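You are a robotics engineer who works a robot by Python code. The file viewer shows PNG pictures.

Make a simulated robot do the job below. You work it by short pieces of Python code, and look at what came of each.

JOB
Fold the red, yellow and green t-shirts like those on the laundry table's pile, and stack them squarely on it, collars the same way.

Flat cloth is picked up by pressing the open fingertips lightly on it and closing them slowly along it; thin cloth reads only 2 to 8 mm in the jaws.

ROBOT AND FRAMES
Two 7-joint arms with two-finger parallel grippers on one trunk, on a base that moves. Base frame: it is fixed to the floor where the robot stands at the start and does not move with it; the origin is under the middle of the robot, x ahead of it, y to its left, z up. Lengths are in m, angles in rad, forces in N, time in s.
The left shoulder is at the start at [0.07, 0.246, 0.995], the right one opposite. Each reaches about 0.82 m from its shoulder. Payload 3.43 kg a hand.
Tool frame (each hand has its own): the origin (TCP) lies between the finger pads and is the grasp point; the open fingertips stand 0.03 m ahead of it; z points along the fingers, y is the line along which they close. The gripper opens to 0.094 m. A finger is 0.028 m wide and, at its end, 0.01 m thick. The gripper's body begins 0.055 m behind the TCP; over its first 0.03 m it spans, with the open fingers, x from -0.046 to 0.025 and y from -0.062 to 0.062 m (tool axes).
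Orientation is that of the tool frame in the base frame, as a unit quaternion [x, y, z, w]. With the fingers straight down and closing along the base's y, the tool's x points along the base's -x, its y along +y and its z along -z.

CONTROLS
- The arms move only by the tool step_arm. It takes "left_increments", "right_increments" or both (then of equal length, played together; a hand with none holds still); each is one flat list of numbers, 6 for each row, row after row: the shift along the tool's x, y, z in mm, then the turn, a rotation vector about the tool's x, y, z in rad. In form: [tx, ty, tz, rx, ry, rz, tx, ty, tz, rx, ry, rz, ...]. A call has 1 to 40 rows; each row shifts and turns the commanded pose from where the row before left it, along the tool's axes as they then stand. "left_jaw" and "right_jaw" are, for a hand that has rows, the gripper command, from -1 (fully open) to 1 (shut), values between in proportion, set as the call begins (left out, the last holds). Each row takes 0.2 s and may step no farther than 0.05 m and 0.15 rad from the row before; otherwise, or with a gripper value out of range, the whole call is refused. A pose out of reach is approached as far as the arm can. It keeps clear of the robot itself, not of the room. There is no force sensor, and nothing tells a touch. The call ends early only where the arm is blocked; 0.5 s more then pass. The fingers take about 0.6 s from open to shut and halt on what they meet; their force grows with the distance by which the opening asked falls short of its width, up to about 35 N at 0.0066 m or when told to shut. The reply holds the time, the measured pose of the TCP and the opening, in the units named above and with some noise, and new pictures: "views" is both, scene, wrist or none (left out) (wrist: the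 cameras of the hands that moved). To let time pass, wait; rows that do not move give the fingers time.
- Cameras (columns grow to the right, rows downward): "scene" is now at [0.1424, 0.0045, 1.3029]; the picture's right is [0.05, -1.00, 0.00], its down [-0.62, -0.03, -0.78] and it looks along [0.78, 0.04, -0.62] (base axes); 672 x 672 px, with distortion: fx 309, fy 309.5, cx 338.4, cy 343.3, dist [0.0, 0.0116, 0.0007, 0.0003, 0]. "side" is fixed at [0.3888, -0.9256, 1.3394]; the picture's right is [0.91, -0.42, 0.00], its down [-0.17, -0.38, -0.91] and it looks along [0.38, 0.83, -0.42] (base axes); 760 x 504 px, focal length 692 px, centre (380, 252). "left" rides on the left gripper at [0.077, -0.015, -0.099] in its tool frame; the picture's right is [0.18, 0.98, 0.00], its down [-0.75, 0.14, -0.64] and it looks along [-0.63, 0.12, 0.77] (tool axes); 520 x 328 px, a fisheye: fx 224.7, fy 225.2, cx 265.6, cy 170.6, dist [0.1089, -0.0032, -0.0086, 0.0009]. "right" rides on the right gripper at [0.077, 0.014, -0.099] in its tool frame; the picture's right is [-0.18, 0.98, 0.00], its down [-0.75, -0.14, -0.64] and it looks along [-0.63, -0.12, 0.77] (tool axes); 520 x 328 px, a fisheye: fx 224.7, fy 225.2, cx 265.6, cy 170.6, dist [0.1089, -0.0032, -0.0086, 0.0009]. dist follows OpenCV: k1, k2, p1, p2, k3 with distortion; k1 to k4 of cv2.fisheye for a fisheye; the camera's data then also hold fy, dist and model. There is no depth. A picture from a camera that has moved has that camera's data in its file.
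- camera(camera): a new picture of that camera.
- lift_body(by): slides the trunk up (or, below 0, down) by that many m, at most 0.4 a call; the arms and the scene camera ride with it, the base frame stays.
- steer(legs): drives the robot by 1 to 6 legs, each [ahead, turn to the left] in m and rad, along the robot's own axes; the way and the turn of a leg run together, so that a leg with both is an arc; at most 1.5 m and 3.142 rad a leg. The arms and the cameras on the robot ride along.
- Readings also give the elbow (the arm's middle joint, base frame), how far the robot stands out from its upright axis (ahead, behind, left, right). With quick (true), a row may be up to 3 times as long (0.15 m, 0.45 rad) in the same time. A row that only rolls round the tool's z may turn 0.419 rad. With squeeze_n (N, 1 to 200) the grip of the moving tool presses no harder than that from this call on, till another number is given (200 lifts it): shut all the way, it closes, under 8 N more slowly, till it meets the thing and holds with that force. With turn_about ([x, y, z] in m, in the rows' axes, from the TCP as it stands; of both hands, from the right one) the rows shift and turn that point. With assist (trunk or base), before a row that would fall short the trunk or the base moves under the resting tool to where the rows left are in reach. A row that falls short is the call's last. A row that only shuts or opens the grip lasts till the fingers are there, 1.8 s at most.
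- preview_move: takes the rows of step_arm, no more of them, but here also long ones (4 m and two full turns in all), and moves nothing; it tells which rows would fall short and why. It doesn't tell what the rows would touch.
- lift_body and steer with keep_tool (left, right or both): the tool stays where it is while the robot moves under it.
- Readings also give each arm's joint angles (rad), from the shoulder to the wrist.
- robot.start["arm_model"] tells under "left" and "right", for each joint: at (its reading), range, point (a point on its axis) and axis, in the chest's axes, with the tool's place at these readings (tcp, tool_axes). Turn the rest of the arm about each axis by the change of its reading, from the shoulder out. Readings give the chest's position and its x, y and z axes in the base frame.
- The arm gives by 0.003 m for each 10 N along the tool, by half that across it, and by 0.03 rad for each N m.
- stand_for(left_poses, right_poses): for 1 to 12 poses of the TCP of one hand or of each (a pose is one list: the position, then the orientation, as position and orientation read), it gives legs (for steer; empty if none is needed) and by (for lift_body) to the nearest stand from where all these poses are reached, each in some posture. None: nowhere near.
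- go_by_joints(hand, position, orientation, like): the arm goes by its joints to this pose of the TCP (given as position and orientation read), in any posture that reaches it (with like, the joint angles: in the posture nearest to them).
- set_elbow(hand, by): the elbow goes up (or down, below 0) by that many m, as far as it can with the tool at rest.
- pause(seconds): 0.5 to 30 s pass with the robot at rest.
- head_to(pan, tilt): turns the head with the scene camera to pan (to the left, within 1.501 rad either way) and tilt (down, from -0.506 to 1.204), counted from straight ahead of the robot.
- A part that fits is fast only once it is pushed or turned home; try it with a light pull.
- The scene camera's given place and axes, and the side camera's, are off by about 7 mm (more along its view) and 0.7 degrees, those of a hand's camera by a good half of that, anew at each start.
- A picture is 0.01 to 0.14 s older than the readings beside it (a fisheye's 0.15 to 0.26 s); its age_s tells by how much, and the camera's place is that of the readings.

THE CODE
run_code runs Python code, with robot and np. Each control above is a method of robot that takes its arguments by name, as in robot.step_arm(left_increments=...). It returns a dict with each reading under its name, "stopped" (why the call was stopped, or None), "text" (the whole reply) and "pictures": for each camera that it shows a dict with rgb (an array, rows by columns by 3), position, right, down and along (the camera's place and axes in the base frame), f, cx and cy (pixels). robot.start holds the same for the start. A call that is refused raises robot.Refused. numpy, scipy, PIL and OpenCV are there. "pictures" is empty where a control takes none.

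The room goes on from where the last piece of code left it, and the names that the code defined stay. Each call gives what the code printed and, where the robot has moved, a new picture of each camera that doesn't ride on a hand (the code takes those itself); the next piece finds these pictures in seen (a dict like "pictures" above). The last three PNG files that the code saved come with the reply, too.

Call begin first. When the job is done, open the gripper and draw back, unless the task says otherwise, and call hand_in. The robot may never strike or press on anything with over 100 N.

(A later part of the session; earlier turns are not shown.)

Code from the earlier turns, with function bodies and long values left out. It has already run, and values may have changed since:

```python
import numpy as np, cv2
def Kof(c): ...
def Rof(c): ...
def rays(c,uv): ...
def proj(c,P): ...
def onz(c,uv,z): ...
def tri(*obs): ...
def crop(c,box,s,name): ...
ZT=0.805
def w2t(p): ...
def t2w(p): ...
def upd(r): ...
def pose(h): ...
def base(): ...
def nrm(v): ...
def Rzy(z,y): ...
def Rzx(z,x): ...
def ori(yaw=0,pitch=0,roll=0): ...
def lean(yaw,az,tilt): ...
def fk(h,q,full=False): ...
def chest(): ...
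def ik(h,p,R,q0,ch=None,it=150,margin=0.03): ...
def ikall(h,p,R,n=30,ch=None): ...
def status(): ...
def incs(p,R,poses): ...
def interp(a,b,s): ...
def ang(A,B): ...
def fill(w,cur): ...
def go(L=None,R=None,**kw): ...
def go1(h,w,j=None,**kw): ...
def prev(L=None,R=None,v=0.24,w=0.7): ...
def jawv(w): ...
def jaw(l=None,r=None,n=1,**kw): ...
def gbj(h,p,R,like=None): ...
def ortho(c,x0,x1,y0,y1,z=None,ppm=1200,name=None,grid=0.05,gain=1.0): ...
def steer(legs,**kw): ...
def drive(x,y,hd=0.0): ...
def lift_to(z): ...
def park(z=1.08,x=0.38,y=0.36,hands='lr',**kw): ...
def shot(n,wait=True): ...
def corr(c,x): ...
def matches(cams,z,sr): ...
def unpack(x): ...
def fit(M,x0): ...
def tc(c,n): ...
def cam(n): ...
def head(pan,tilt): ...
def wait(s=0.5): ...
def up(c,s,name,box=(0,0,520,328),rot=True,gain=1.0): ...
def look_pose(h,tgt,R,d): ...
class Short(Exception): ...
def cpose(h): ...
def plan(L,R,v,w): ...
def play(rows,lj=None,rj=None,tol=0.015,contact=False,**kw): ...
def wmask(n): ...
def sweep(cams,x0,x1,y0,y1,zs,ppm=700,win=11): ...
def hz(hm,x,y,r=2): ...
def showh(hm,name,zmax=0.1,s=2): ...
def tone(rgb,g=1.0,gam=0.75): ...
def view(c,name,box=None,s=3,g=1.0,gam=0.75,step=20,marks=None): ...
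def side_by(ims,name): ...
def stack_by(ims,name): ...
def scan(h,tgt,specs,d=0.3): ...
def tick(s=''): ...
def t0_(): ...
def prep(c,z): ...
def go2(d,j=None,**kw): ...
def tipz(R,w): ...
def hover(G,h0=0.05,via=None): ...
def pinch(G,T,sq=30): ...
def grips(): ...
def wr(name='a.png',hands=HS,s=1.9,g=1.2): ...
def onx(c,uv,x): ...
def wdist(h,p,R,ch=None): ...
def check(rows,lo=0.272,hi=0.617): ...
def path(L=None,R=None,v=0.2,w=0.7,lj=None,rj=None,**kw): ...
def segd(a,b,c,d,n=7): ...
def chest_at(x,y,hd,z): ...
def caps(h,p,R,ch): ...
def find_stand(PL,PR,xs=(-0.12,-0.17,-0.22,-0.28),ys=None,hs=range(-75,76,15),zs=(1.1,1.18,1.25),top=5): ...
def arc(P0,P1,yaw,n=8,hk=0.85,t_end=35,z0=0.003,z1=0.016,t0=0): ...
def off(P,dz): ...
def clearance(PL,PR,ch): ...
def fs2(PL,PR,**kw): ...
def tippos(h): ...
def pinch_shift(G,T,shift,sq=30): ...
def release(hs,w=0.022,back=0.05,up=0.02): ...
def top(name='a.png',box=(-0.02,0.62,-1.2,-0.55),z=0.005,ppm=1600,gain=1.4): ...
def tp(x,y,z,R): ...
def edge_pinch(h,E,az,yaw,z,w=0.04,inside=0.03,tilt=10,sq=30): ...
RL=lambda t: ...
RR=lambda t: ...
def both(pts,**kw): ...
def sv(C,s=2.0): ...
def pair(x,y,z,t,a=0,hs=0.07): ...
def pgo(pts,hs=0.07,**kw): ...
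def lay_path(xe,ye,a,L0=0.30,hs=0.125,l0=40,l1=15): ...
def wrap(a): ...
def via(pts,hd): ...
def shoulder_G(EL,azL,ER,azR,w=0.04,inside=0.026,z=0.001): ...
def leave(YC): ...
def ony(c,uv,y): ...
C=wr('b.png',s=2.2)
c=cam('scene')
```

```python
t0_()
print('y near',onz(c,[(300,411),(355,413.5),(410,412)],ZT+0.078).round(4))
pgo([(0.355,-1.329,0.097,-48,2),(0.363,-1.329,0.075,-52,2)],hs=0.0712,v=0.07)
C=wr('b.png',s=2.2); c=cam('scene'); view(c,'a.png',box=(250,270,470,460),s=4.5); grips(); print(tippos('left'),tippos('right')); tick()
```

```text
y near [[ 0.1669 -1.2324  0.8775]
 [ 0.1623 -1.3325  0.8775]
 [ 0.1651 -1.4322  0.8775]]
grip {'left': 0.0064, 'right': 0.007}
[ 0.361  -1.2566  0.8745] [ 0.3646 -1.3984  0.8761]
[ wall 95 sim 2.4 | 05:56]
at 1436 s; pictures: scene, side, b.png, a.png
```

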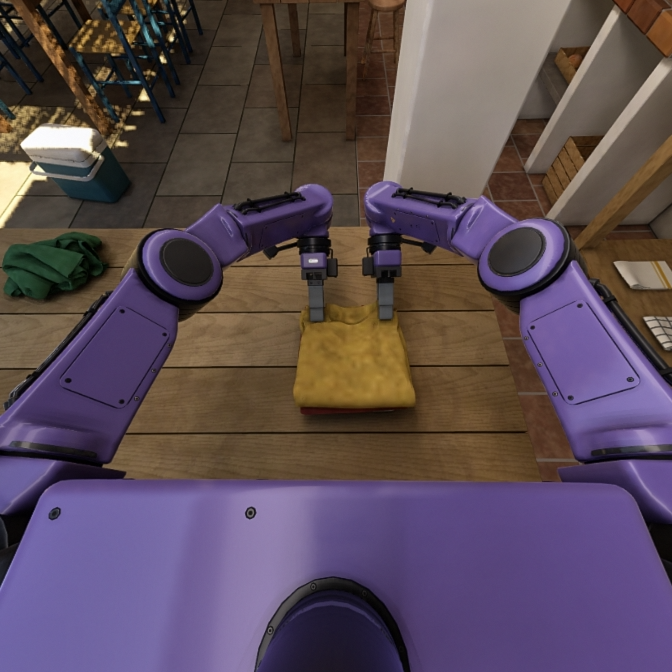

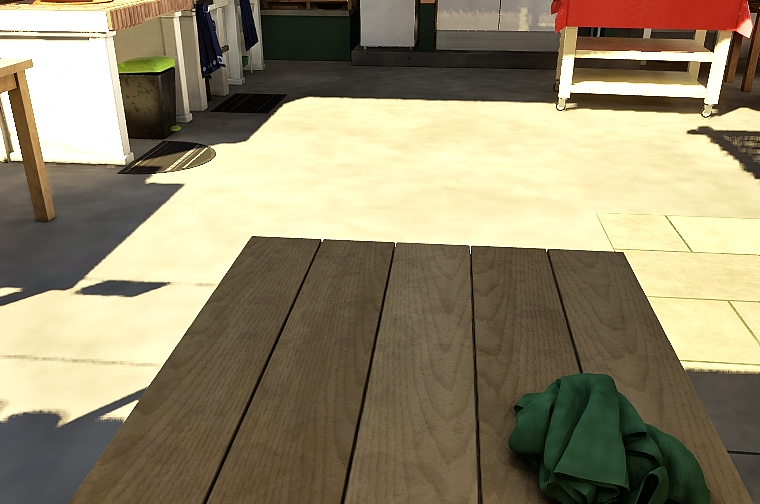

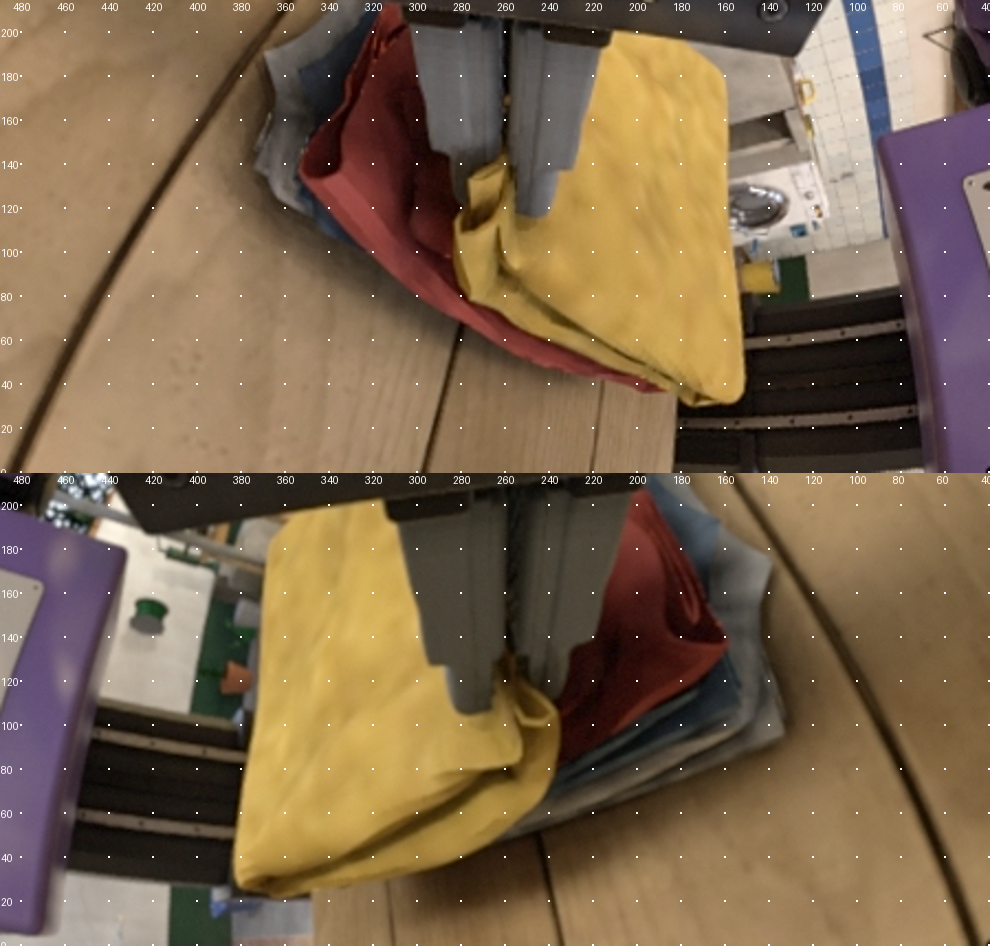

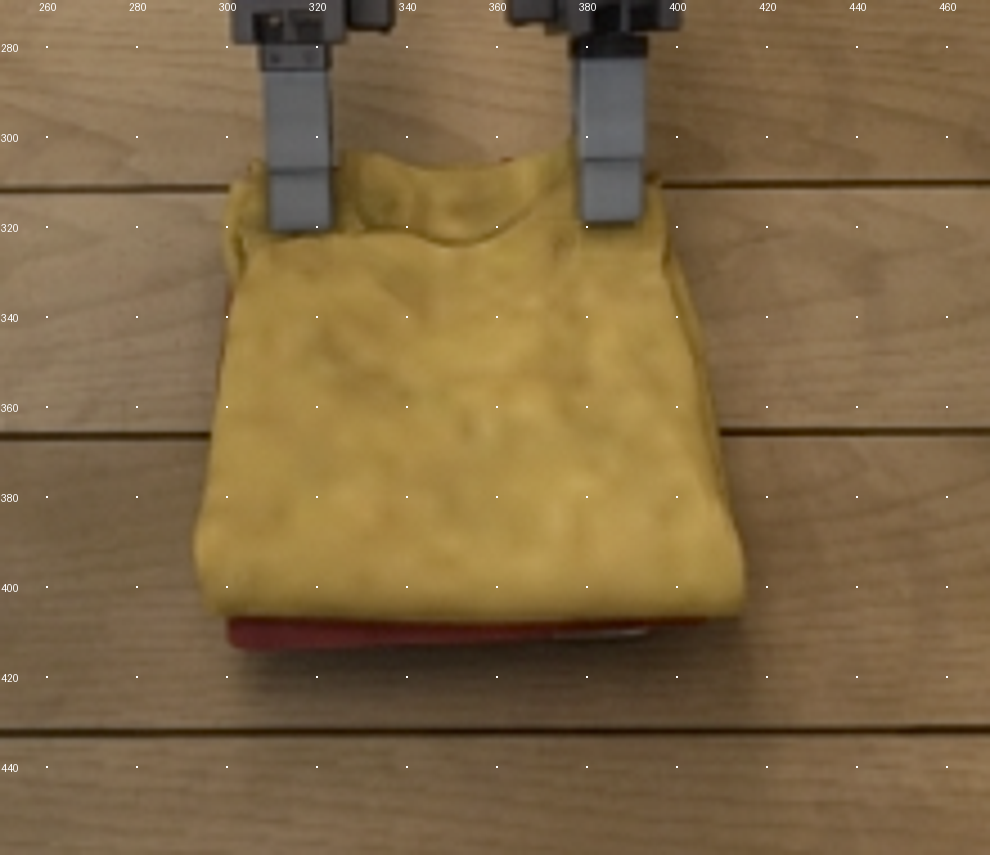

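```python
t0_()
jaw(l=jawv(0.022),r=jawv(0.022),n=3)
pgo([(0.385,-1.329,0.086,-46,2),(0.412,-1.329,0.105,-38,2),(0.425,-1.329,0.165,-20,2)],hs=0.0712,v=0.09)
path(L=[([0.3,-1.05,1.07],lean(-90,0,0))],R=[([0.3,-1.6,1.07],lean(90,0,0))],v=0.24)
c=cam('scene'); ortho(c,0.08,0.5,-1.54,-1.12,z=ZT+0.08,ppm=2300,name='a.png',gain=1.4); C=wr('b.png',s=2.2); tick()
```

```text
[ wall 147 sim 9.2 | 05:59]
at 1444 s; pictures: scene, side, a.png, b.png
```

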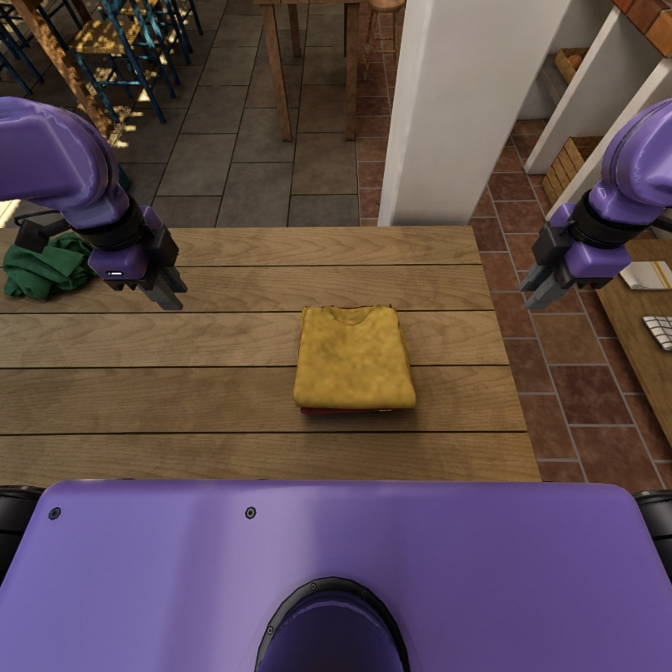

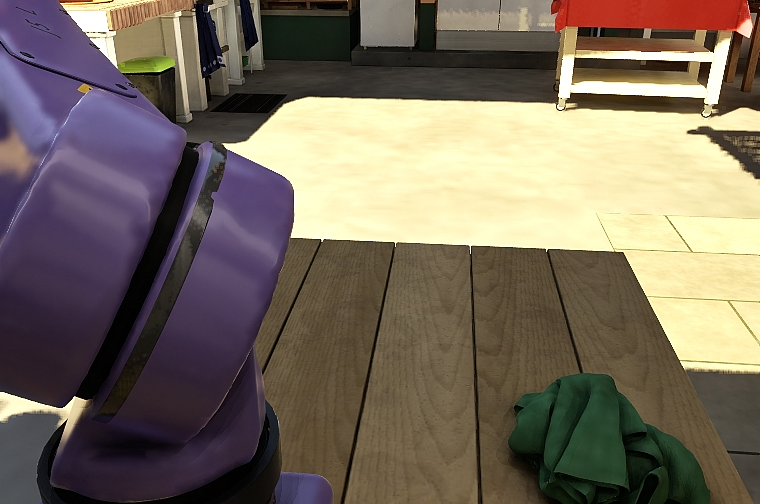

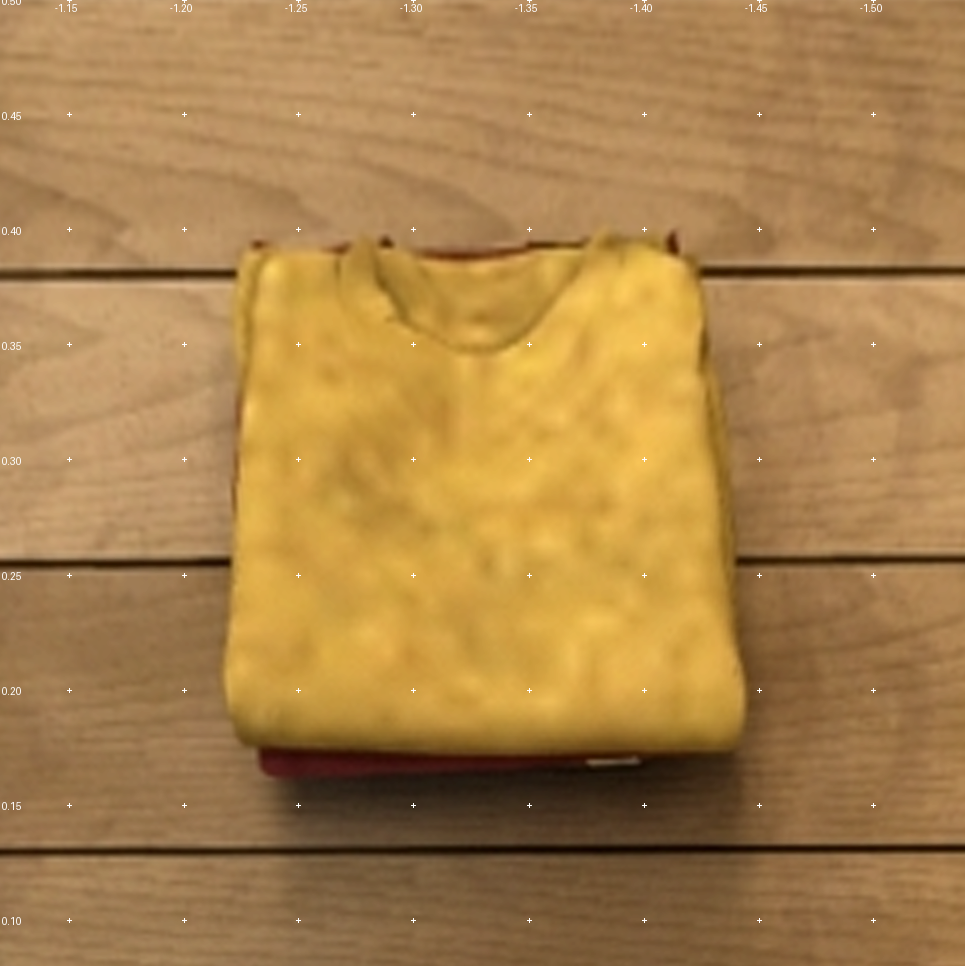

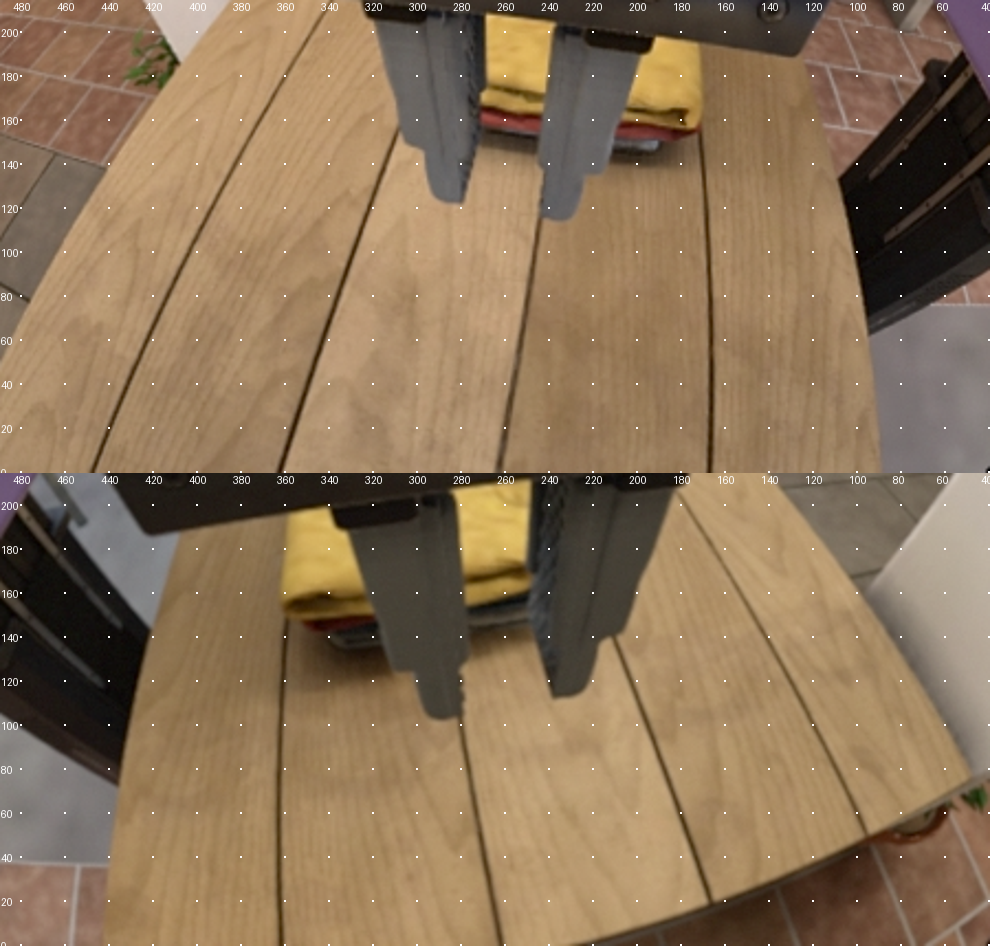

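```python
t0_()
path(L=[([0.29,-1.12,0.95],lean(-90,-90,25))],R=[([0.29,-1.54,0.95],lean(90,90,25))],lj=-1,rj=-1,v=0.24); wait()
C=wr('b.png',s=2.2); 
hm=sweep([C['left'],C['right'],cam('scene')],0.14,0.44,-1.46,-1.2,ZT+np.arange(0.03,0.13,0.002),ppm=900); showh(hm,'c.png',zmax=0.12,s=3)
tick()
```

```text
[ wall 9 sim 1.9 | 05:59]
at 1446 s; pictures: scene, side, b.png, c.png
```

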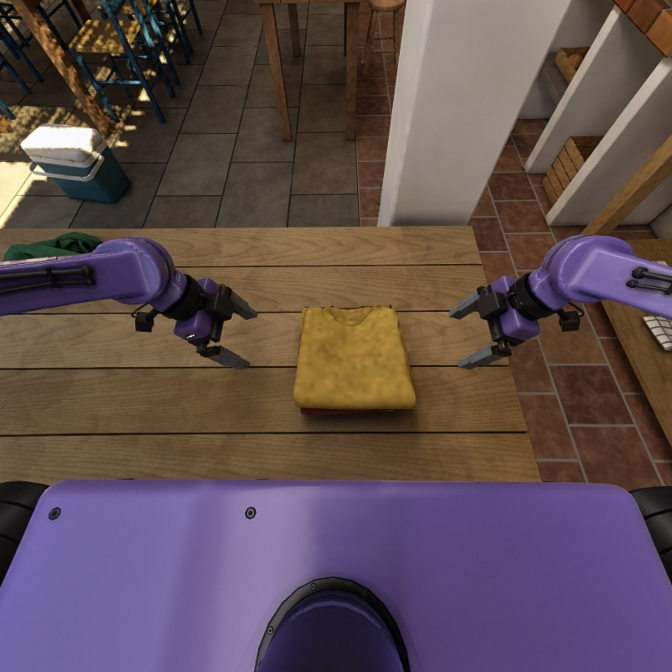

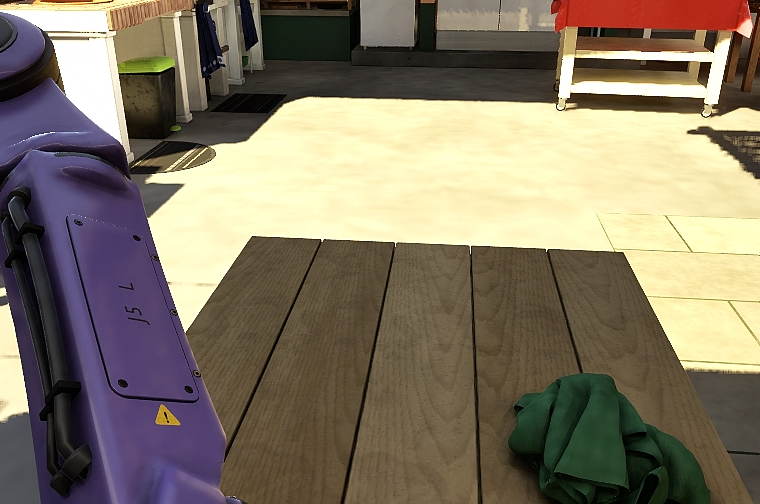

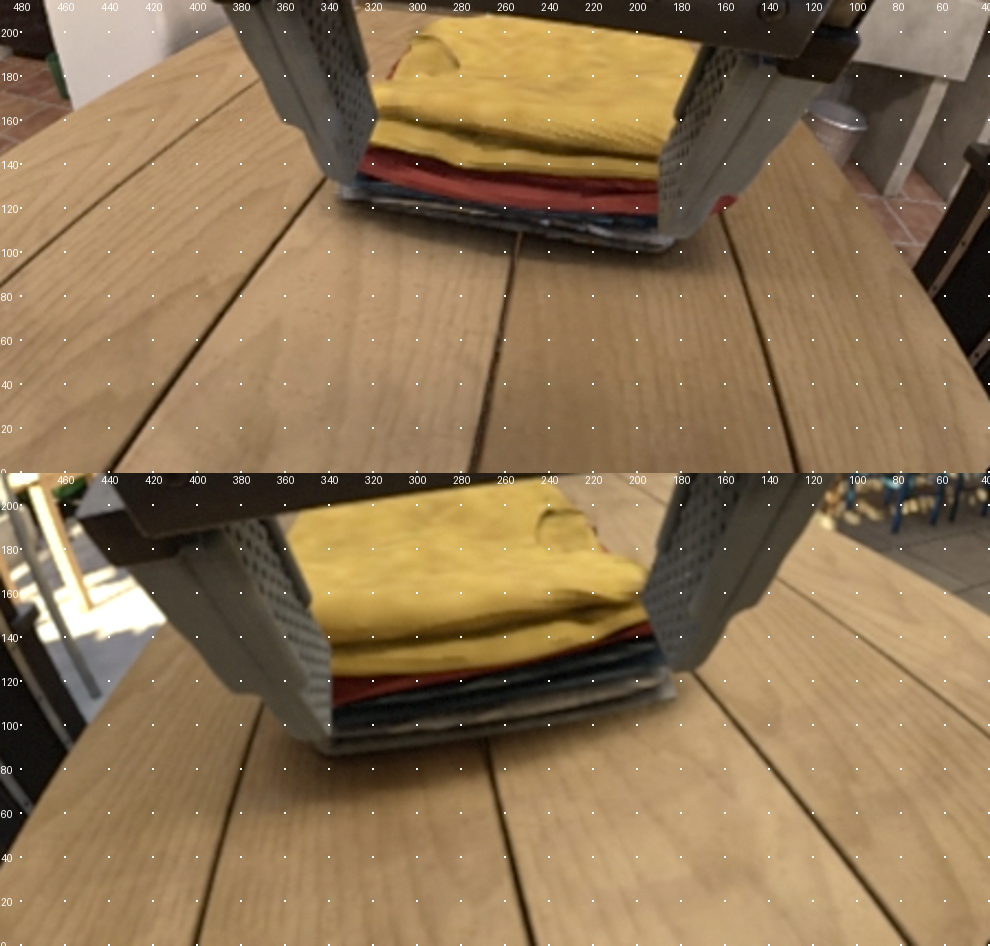

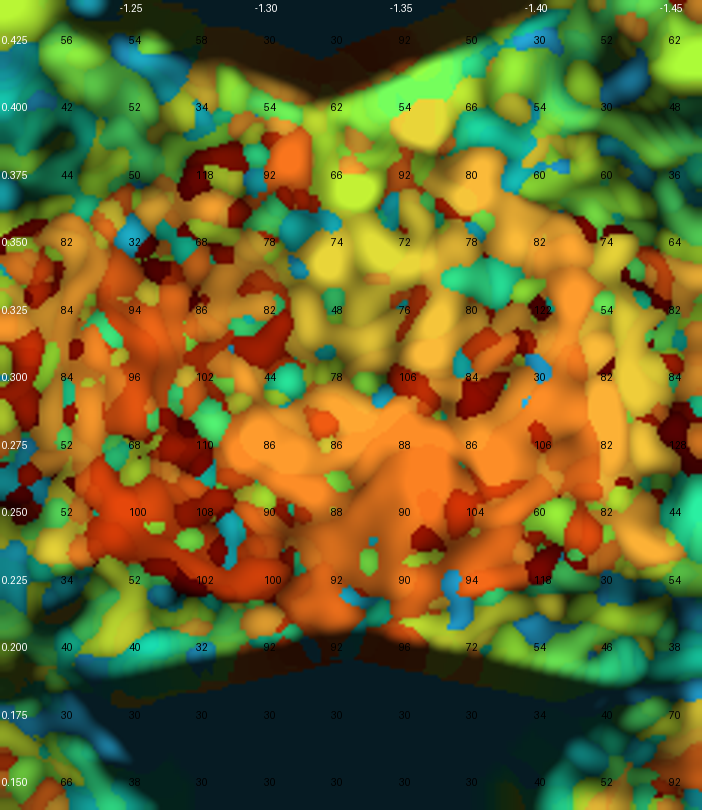

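```python
t0_()
path(L=[([0.28,-1.03,1.05],lean(-40,0,0))],R=[([0.28,-1.58,1.05],lean(40,0,0))],v=0.24)
lift_to(1.22)
steer([[-0.25,0]]); via([(-0.28,-0.60)],0); via([(-0.11,-0.60)],0)
lift_to(1.19)
c=cam('scene'); ortho(c,0.40,0.76,-0.78,-0.38,z=ZT+0.03,ppm=2400,name='a.png',gain=2.0)
status(); tick()
```

```text
legs [[0.0, 1.483], [0.706, 0.0], [0.0, -1.482]]
base [-0.2883 -0.597   0.022 ]
legs [[0.0, -0.039], [0.178, 0.0], [0.0, 0.017]]
base [-0.1153 -0.6007 -0.01  ]
L [ 0.2609 -0.3289  1.0741] z [-0. -0. -1.] y [ 0.64  0.77 -0.  ] grip 0.0941 q [ 2.87  1.13  0.43  2.29 -0.66 -1.66  0.65] elb [ 0.02 -0.1   1.31]
R [ 0.2607 -0.88    1.0737] z [-0.  0. -1.] y [-0.64  0.77  0.  ] grip 0.0939 q [ 2.69  1.24  0.63  2.28 -0.67 -1.81  0.74] elb [ 0.02 -1.12  1.28]
base [-0.1153 -0.6007 -0.01  ] chest z 1.1902 t 1467.2
[ wall 25 sim 20.9 | 06:00]
at 1467 s; pictures: scene, side, a.png
```

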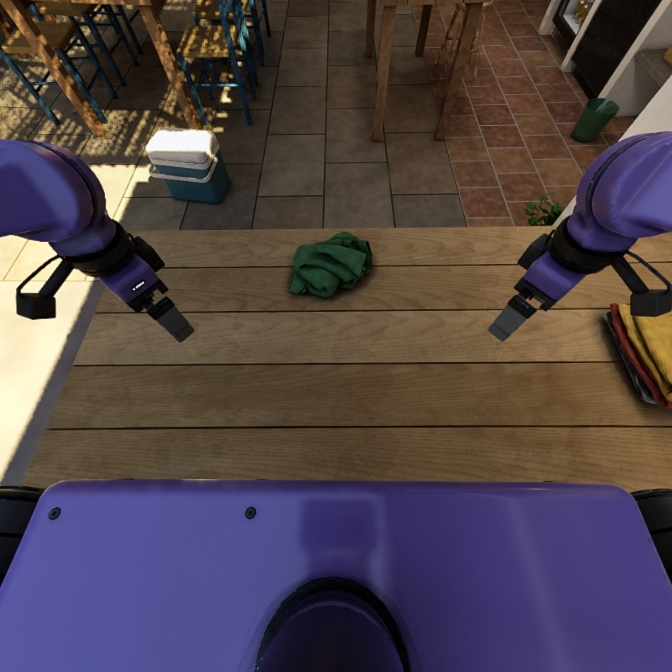

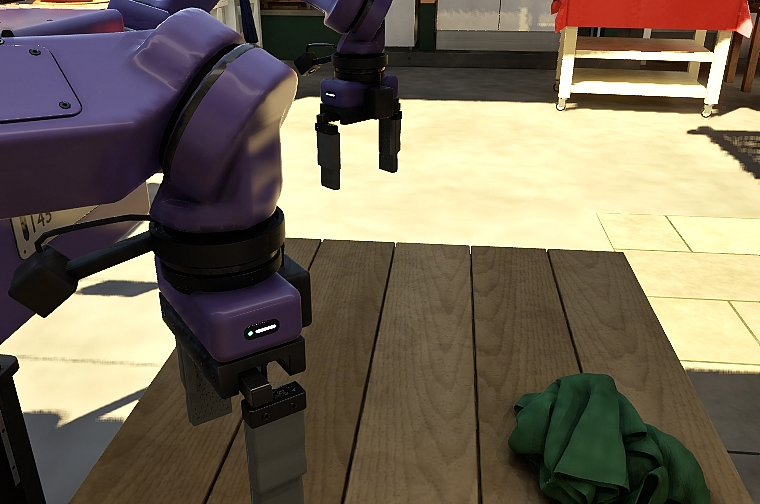

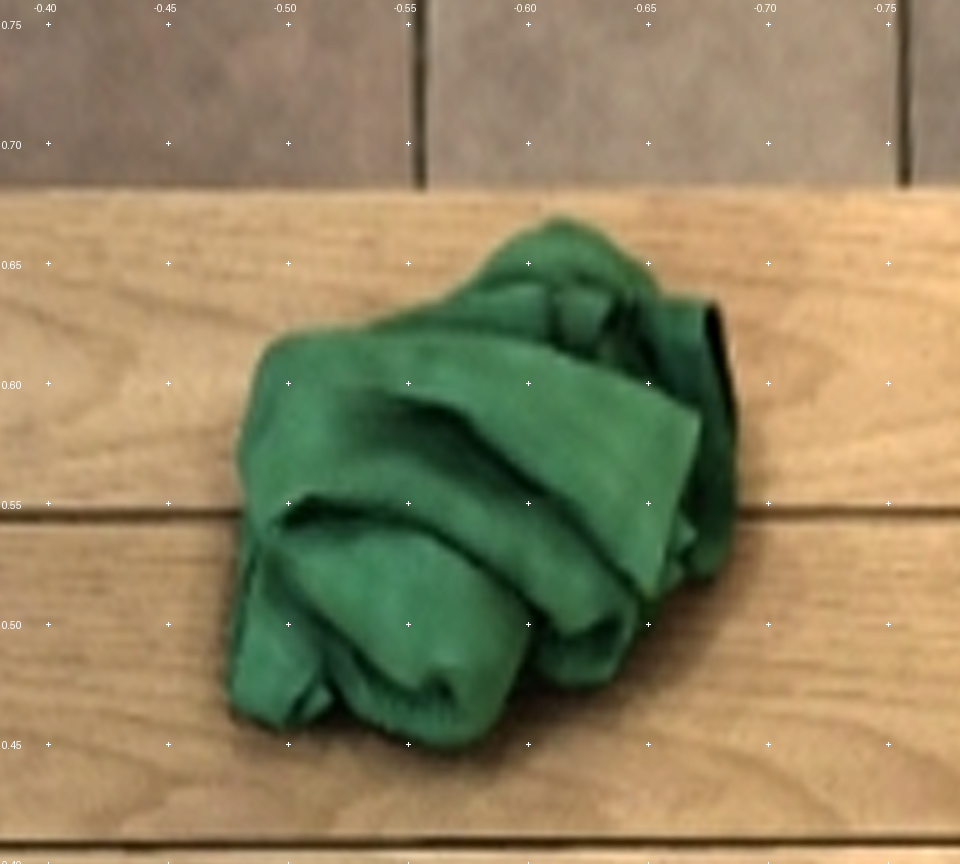

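```python
t0_()
V=[]
go1('right',([0.40,-0.78,1.02],lean(50,50,0)),v=0.24)
for p,R in (([0.53,-0.69,0.95],lean(70,70,15)),([0.52,-0.63,0.97],lean(30,20,10)),([0.50,-0.58,0.97],lean(0,0,12))):
    go1('right',(p,R),v=0.2); wait(); V.append(cam('right'))
stack_by([view(c,None,box=(130,20,410,205),s=3.0,g=1.7) for c in V],'a.png')
cs=cam('side'); view(cs,'b.png',box=(490,360,720,504),s=4.5,g=1.7)
hm=sweep(V,0.44,0.70,-0.72,-0.46,ZT+np.arange(0.0,0.12,0.002),ppm=900); showh(hm,'c.png',zmax=0.1,s=4)
tick()
```

```text
[ wall 17 sim 7.7 | 06:01]
at 1475 s; pictures: scene, side, a.png, b.png, c.png
```

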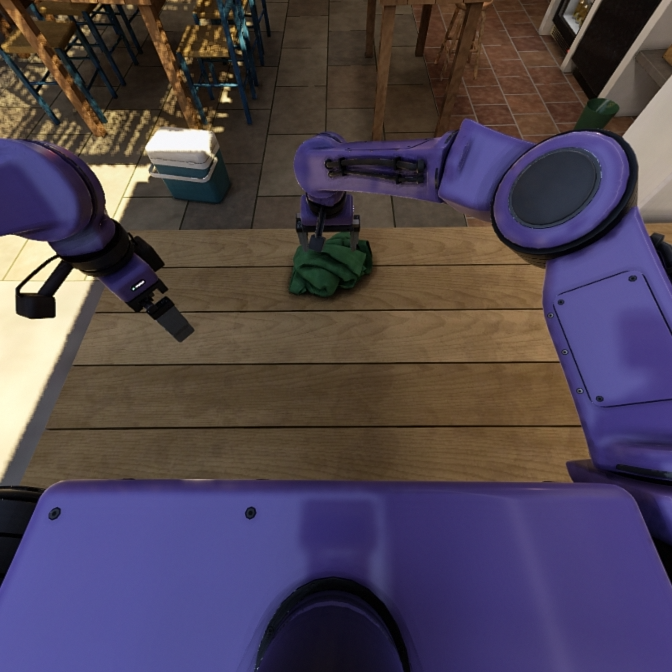

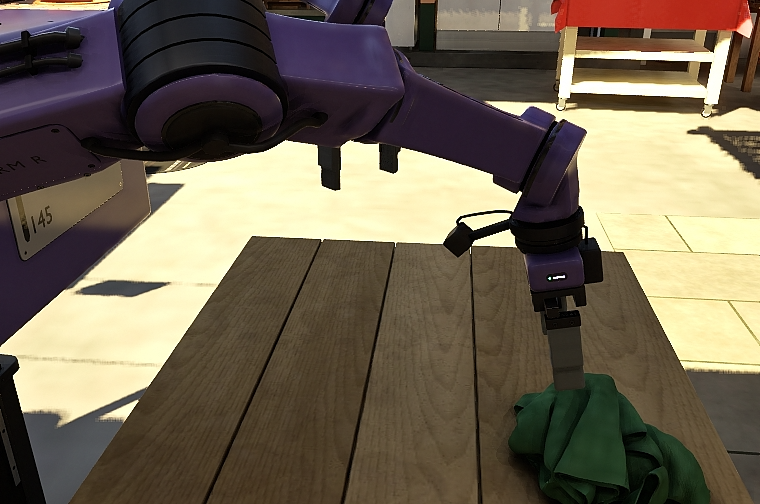

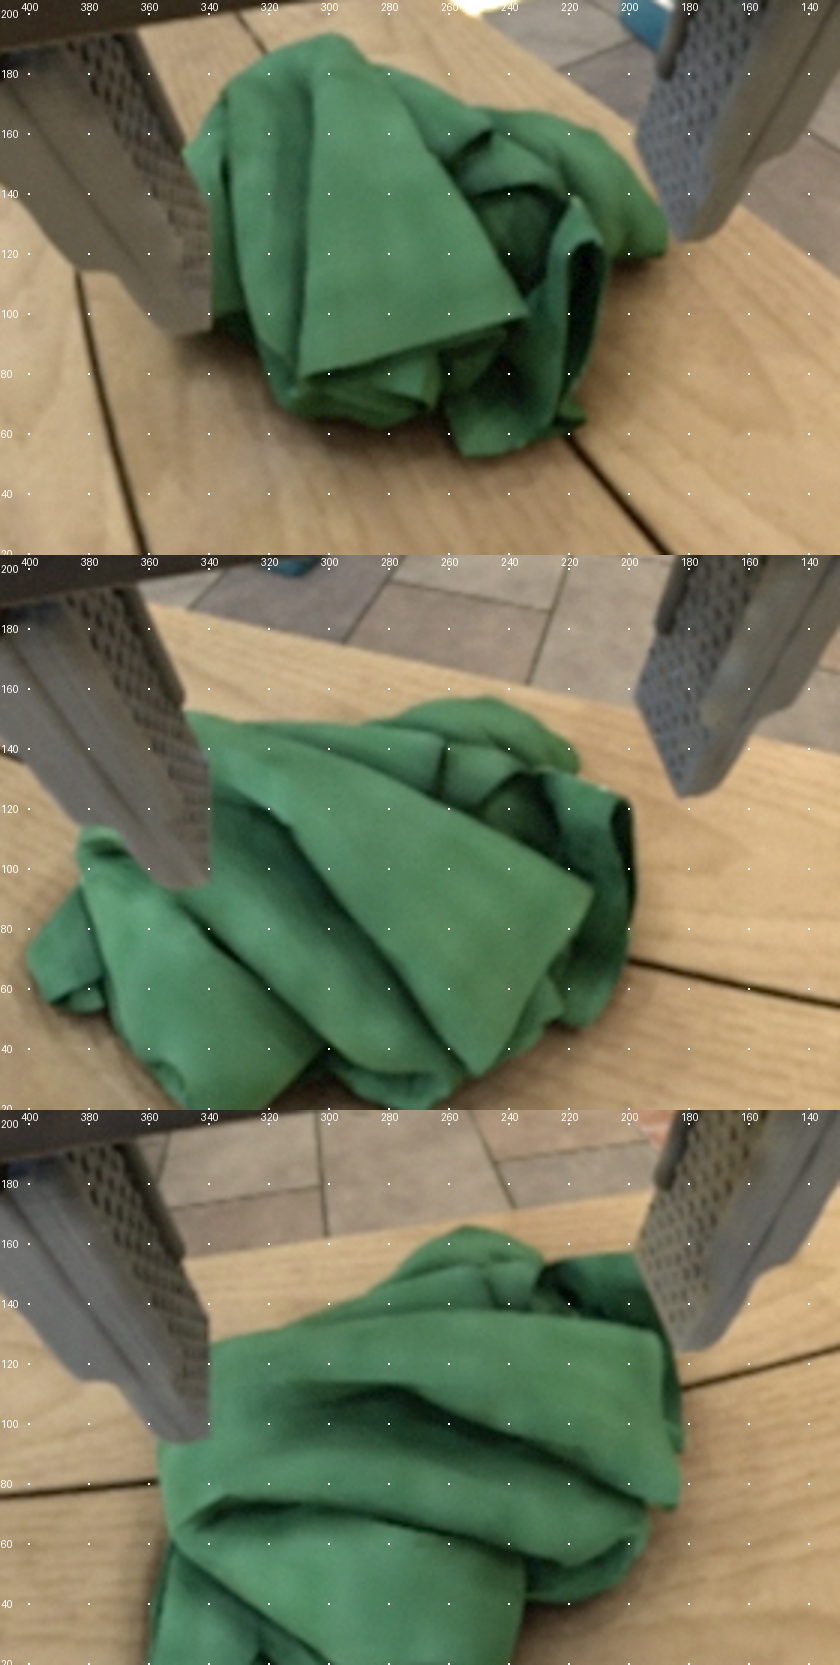

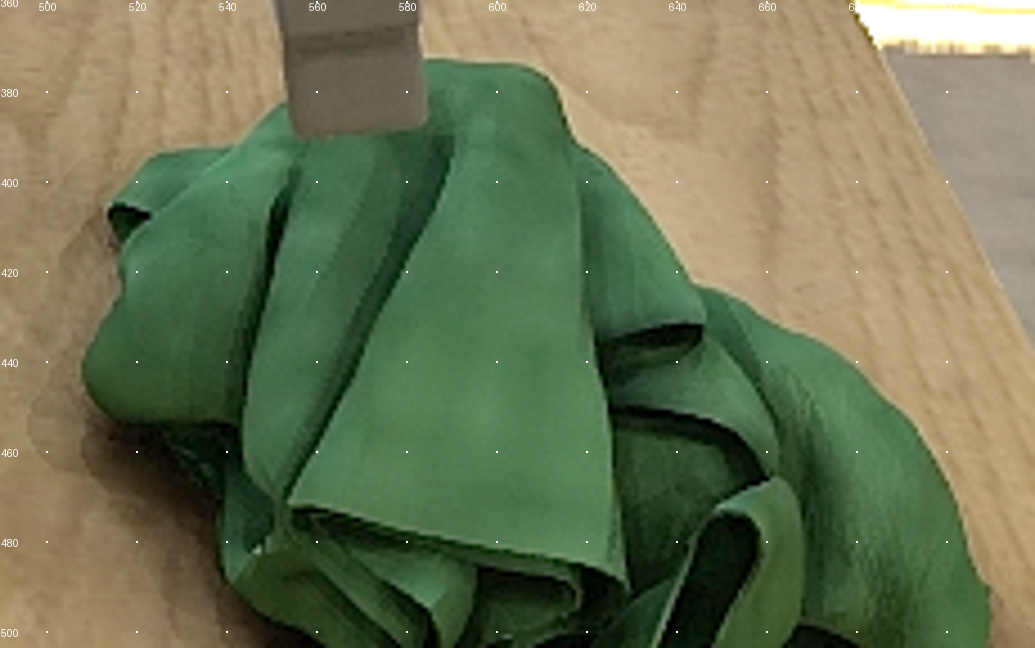

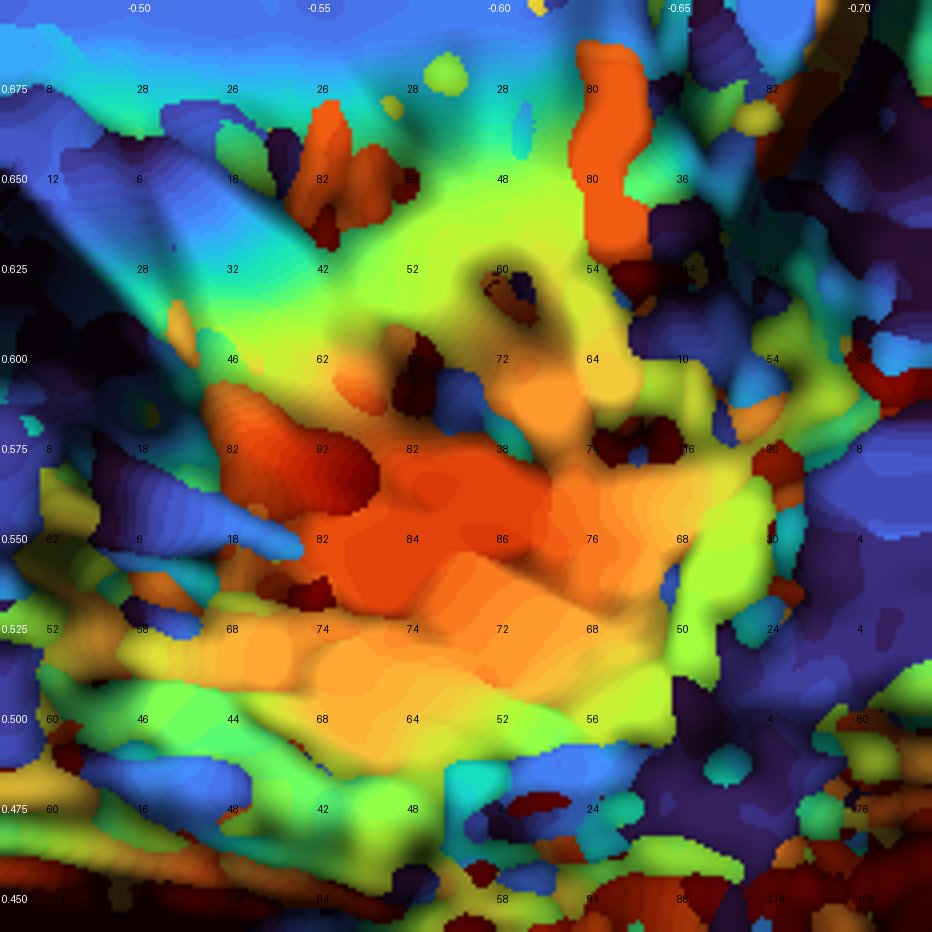

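```python
t0_()
for nm,o in (('near corner',[(V[0],(309,79)),(V[1],(249,31)),(cs,(554,471))]),('far corner',[(V[0],(234,99)),(V[1],(212,93)),(cs,(628,487))])):
    p,e=tri(*o); print(nm,(p-[0,0,ZT]).round(4),np.round(e,4))
go1('right',([0.30,-0.80,1.07],lean(60,0,0)),v=0.24)
steer([[-0.2,0]]); via([(-0.22,-0.47)],0); via([(-0.112,-0.47)],0)
R=lean(75,0,0)
go1('right',[tp(0.45,-0.66,0.17,R),tp(0.532,-0.632,0.125,R)],j=jawv(0.044),v=0.2); wait()
c1=cam('right'); n=R[:,1]; view(c1,'a.png',s=2.3,g=1.7,marks=[np.array([0.532,-0.632,ZT+0.07])+n*k for k in(-0.022,0,0.022)])
status(); tick()
```

```text
near corner [ 0.4983 -0.6515  0.0511] [0.0012 0.0004 0.001 ]
far corner [ 0.5663 -0.6691  0.0528] [0.0017 0.0001 0.0017]
legs [[0.0, 0.925], [0.164, 0.0], [0.0, -0.923]]
base [-0.2176 -0.4671 -0.002 ]
legs [[0.0, -0.025], [0.106, 0.0], [0.0, 0.027]]
base [-0.1078 -0.4733 -0.005 ]
L [ 0.2652 -0.1962  1.0718] z [-0. -0. -1.] y [ 0.64  0.77 -0.  ] grip 0.0941 q [ 2.86  1.13  0.43  2.29 -0.66 -1.66  0.64] elb [0.02 0.03 1.31]
R [ 0.5318 -0.6329  0.9556] z [-0. -0. -1.] y [-0.96  0.26  0.  ] grip 0.0435 q [ 1.77  0.29  1.    0.96 -0.66 -1.52 -0.32] elb [ 0.24 -0.77  1.23]
base [-0.1078 -0.4733 -0.005 ] chest z 1.1894 t 1491.5
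[ wall 39 sim 16.6 | 06:02]
at 1491 s; pictures: scene, side, a.png
```

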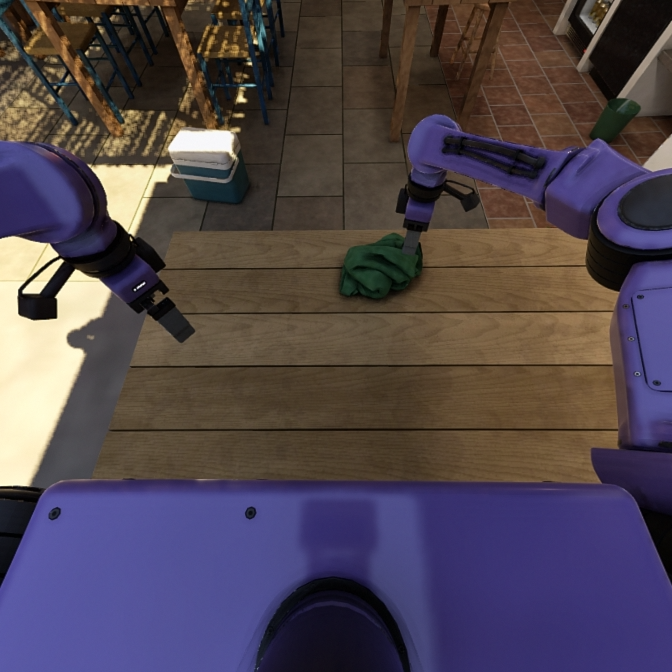

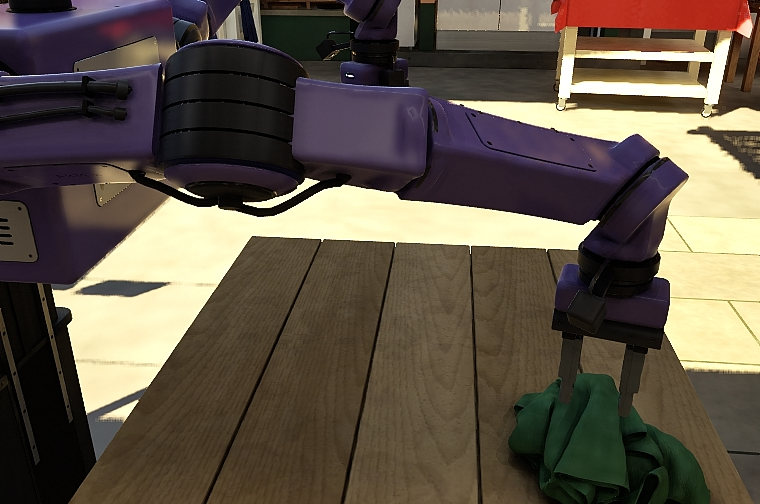

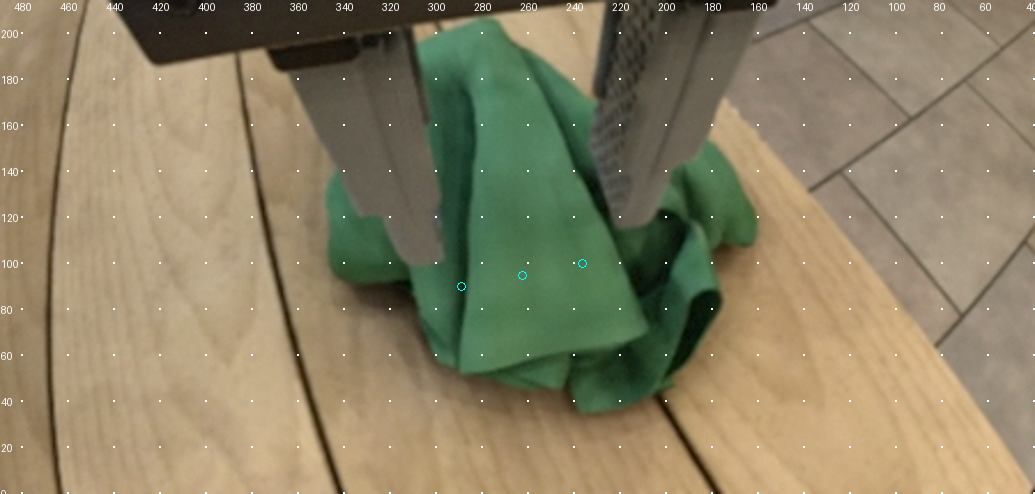

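```python
t0_()
go1('right',tp(0.538,-0.643,0.085,R),j=jawv(0.04),v=0.15)
go1('right',tp(0.538,-0.643,0.053,R),v=0.08)
c1=cam('right')
jaw(r=1,squeeze_n=30); grips()
go1('right',[tp(0.53,-0.635,0.10,R),tp(0.48,-0.60,0.20,R)],v=0.15); grips()
c2=cam('right'); stack_by([view(c1,None,s=2.2,g=1.7),view(c2,None,s=2.2,g=1.7)],'a.png'); tick()
```

```text
grip {'left': 0.0941, 'right': 0.003}
grip {'left': 0.0941, 'right': 0.003}
[ wall 81 sim 5.3 | 06:03]
at 1497 s; pictures: scene, side, a.png
```

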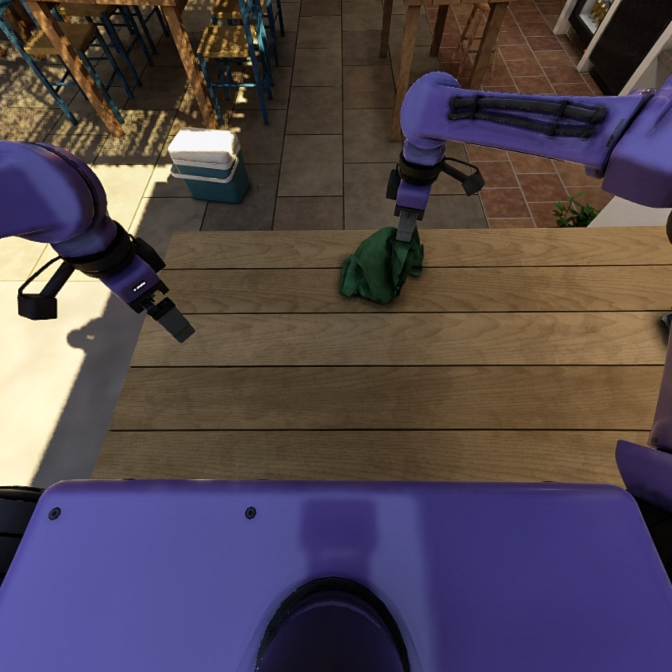

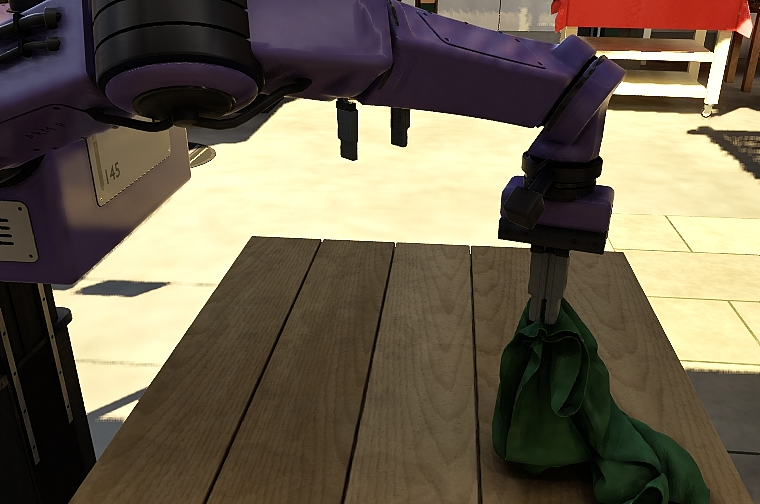

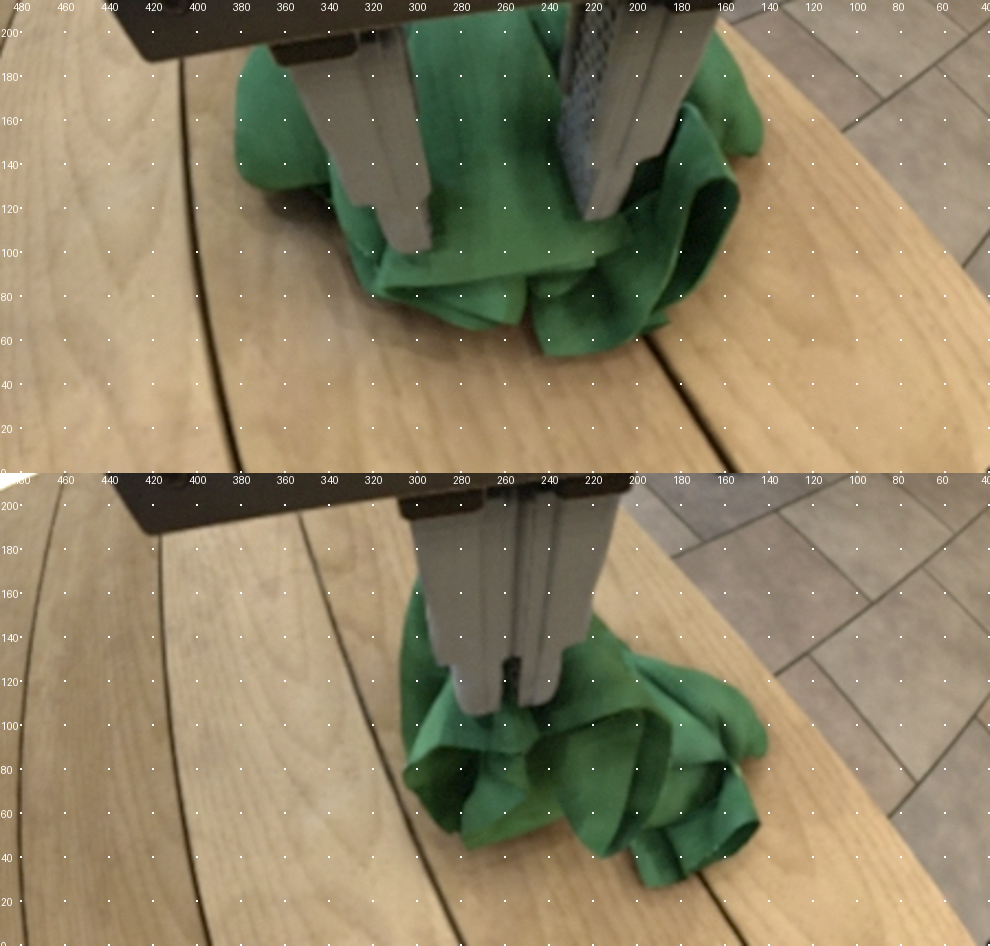

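```python
t0_()
go1('right',[tp(0.46,-0.62,0.36,lean(85,0,20)),tp(0.45,-0.66,0.52,lean(90,0,45))],v=0.22)
lift_to(1.26); grips(); status()
c=head(0,0.85); view(c,'a.png',box=(280,120,560,450),s=3,g=1.8); tick()
```

```text
grip {'left': 0.0941, 'right': 0.0031}
L [ 0.2652 -0.1979  1.1421] z [-0. -0. -1.] y [ 0.64  0.77 -0.  ] grip 0.0941 q [ 2.87  1.12  0.43  2.29 -0.66 -1.66  0.64] elb [0.02 0.03 1.38]
R [ 0.4311 -0.6582  1.4101] z [ 0.7   0.   -0.71] y [-0.71 -0.01 -0.7 ] grip 0.0031 q [ 2.58  0.78  1.2   1.75 -0.98 -1.6  -0.18] elb [ 0.09 -0.91  1.44]
base [-0.1078 -0.4733 -0.005 ] chest z 1.2572 t 1503.3
[ wall 104 sim 7.8 | 06:06]
at 1505 s; pictures: scene, side, a.png
```

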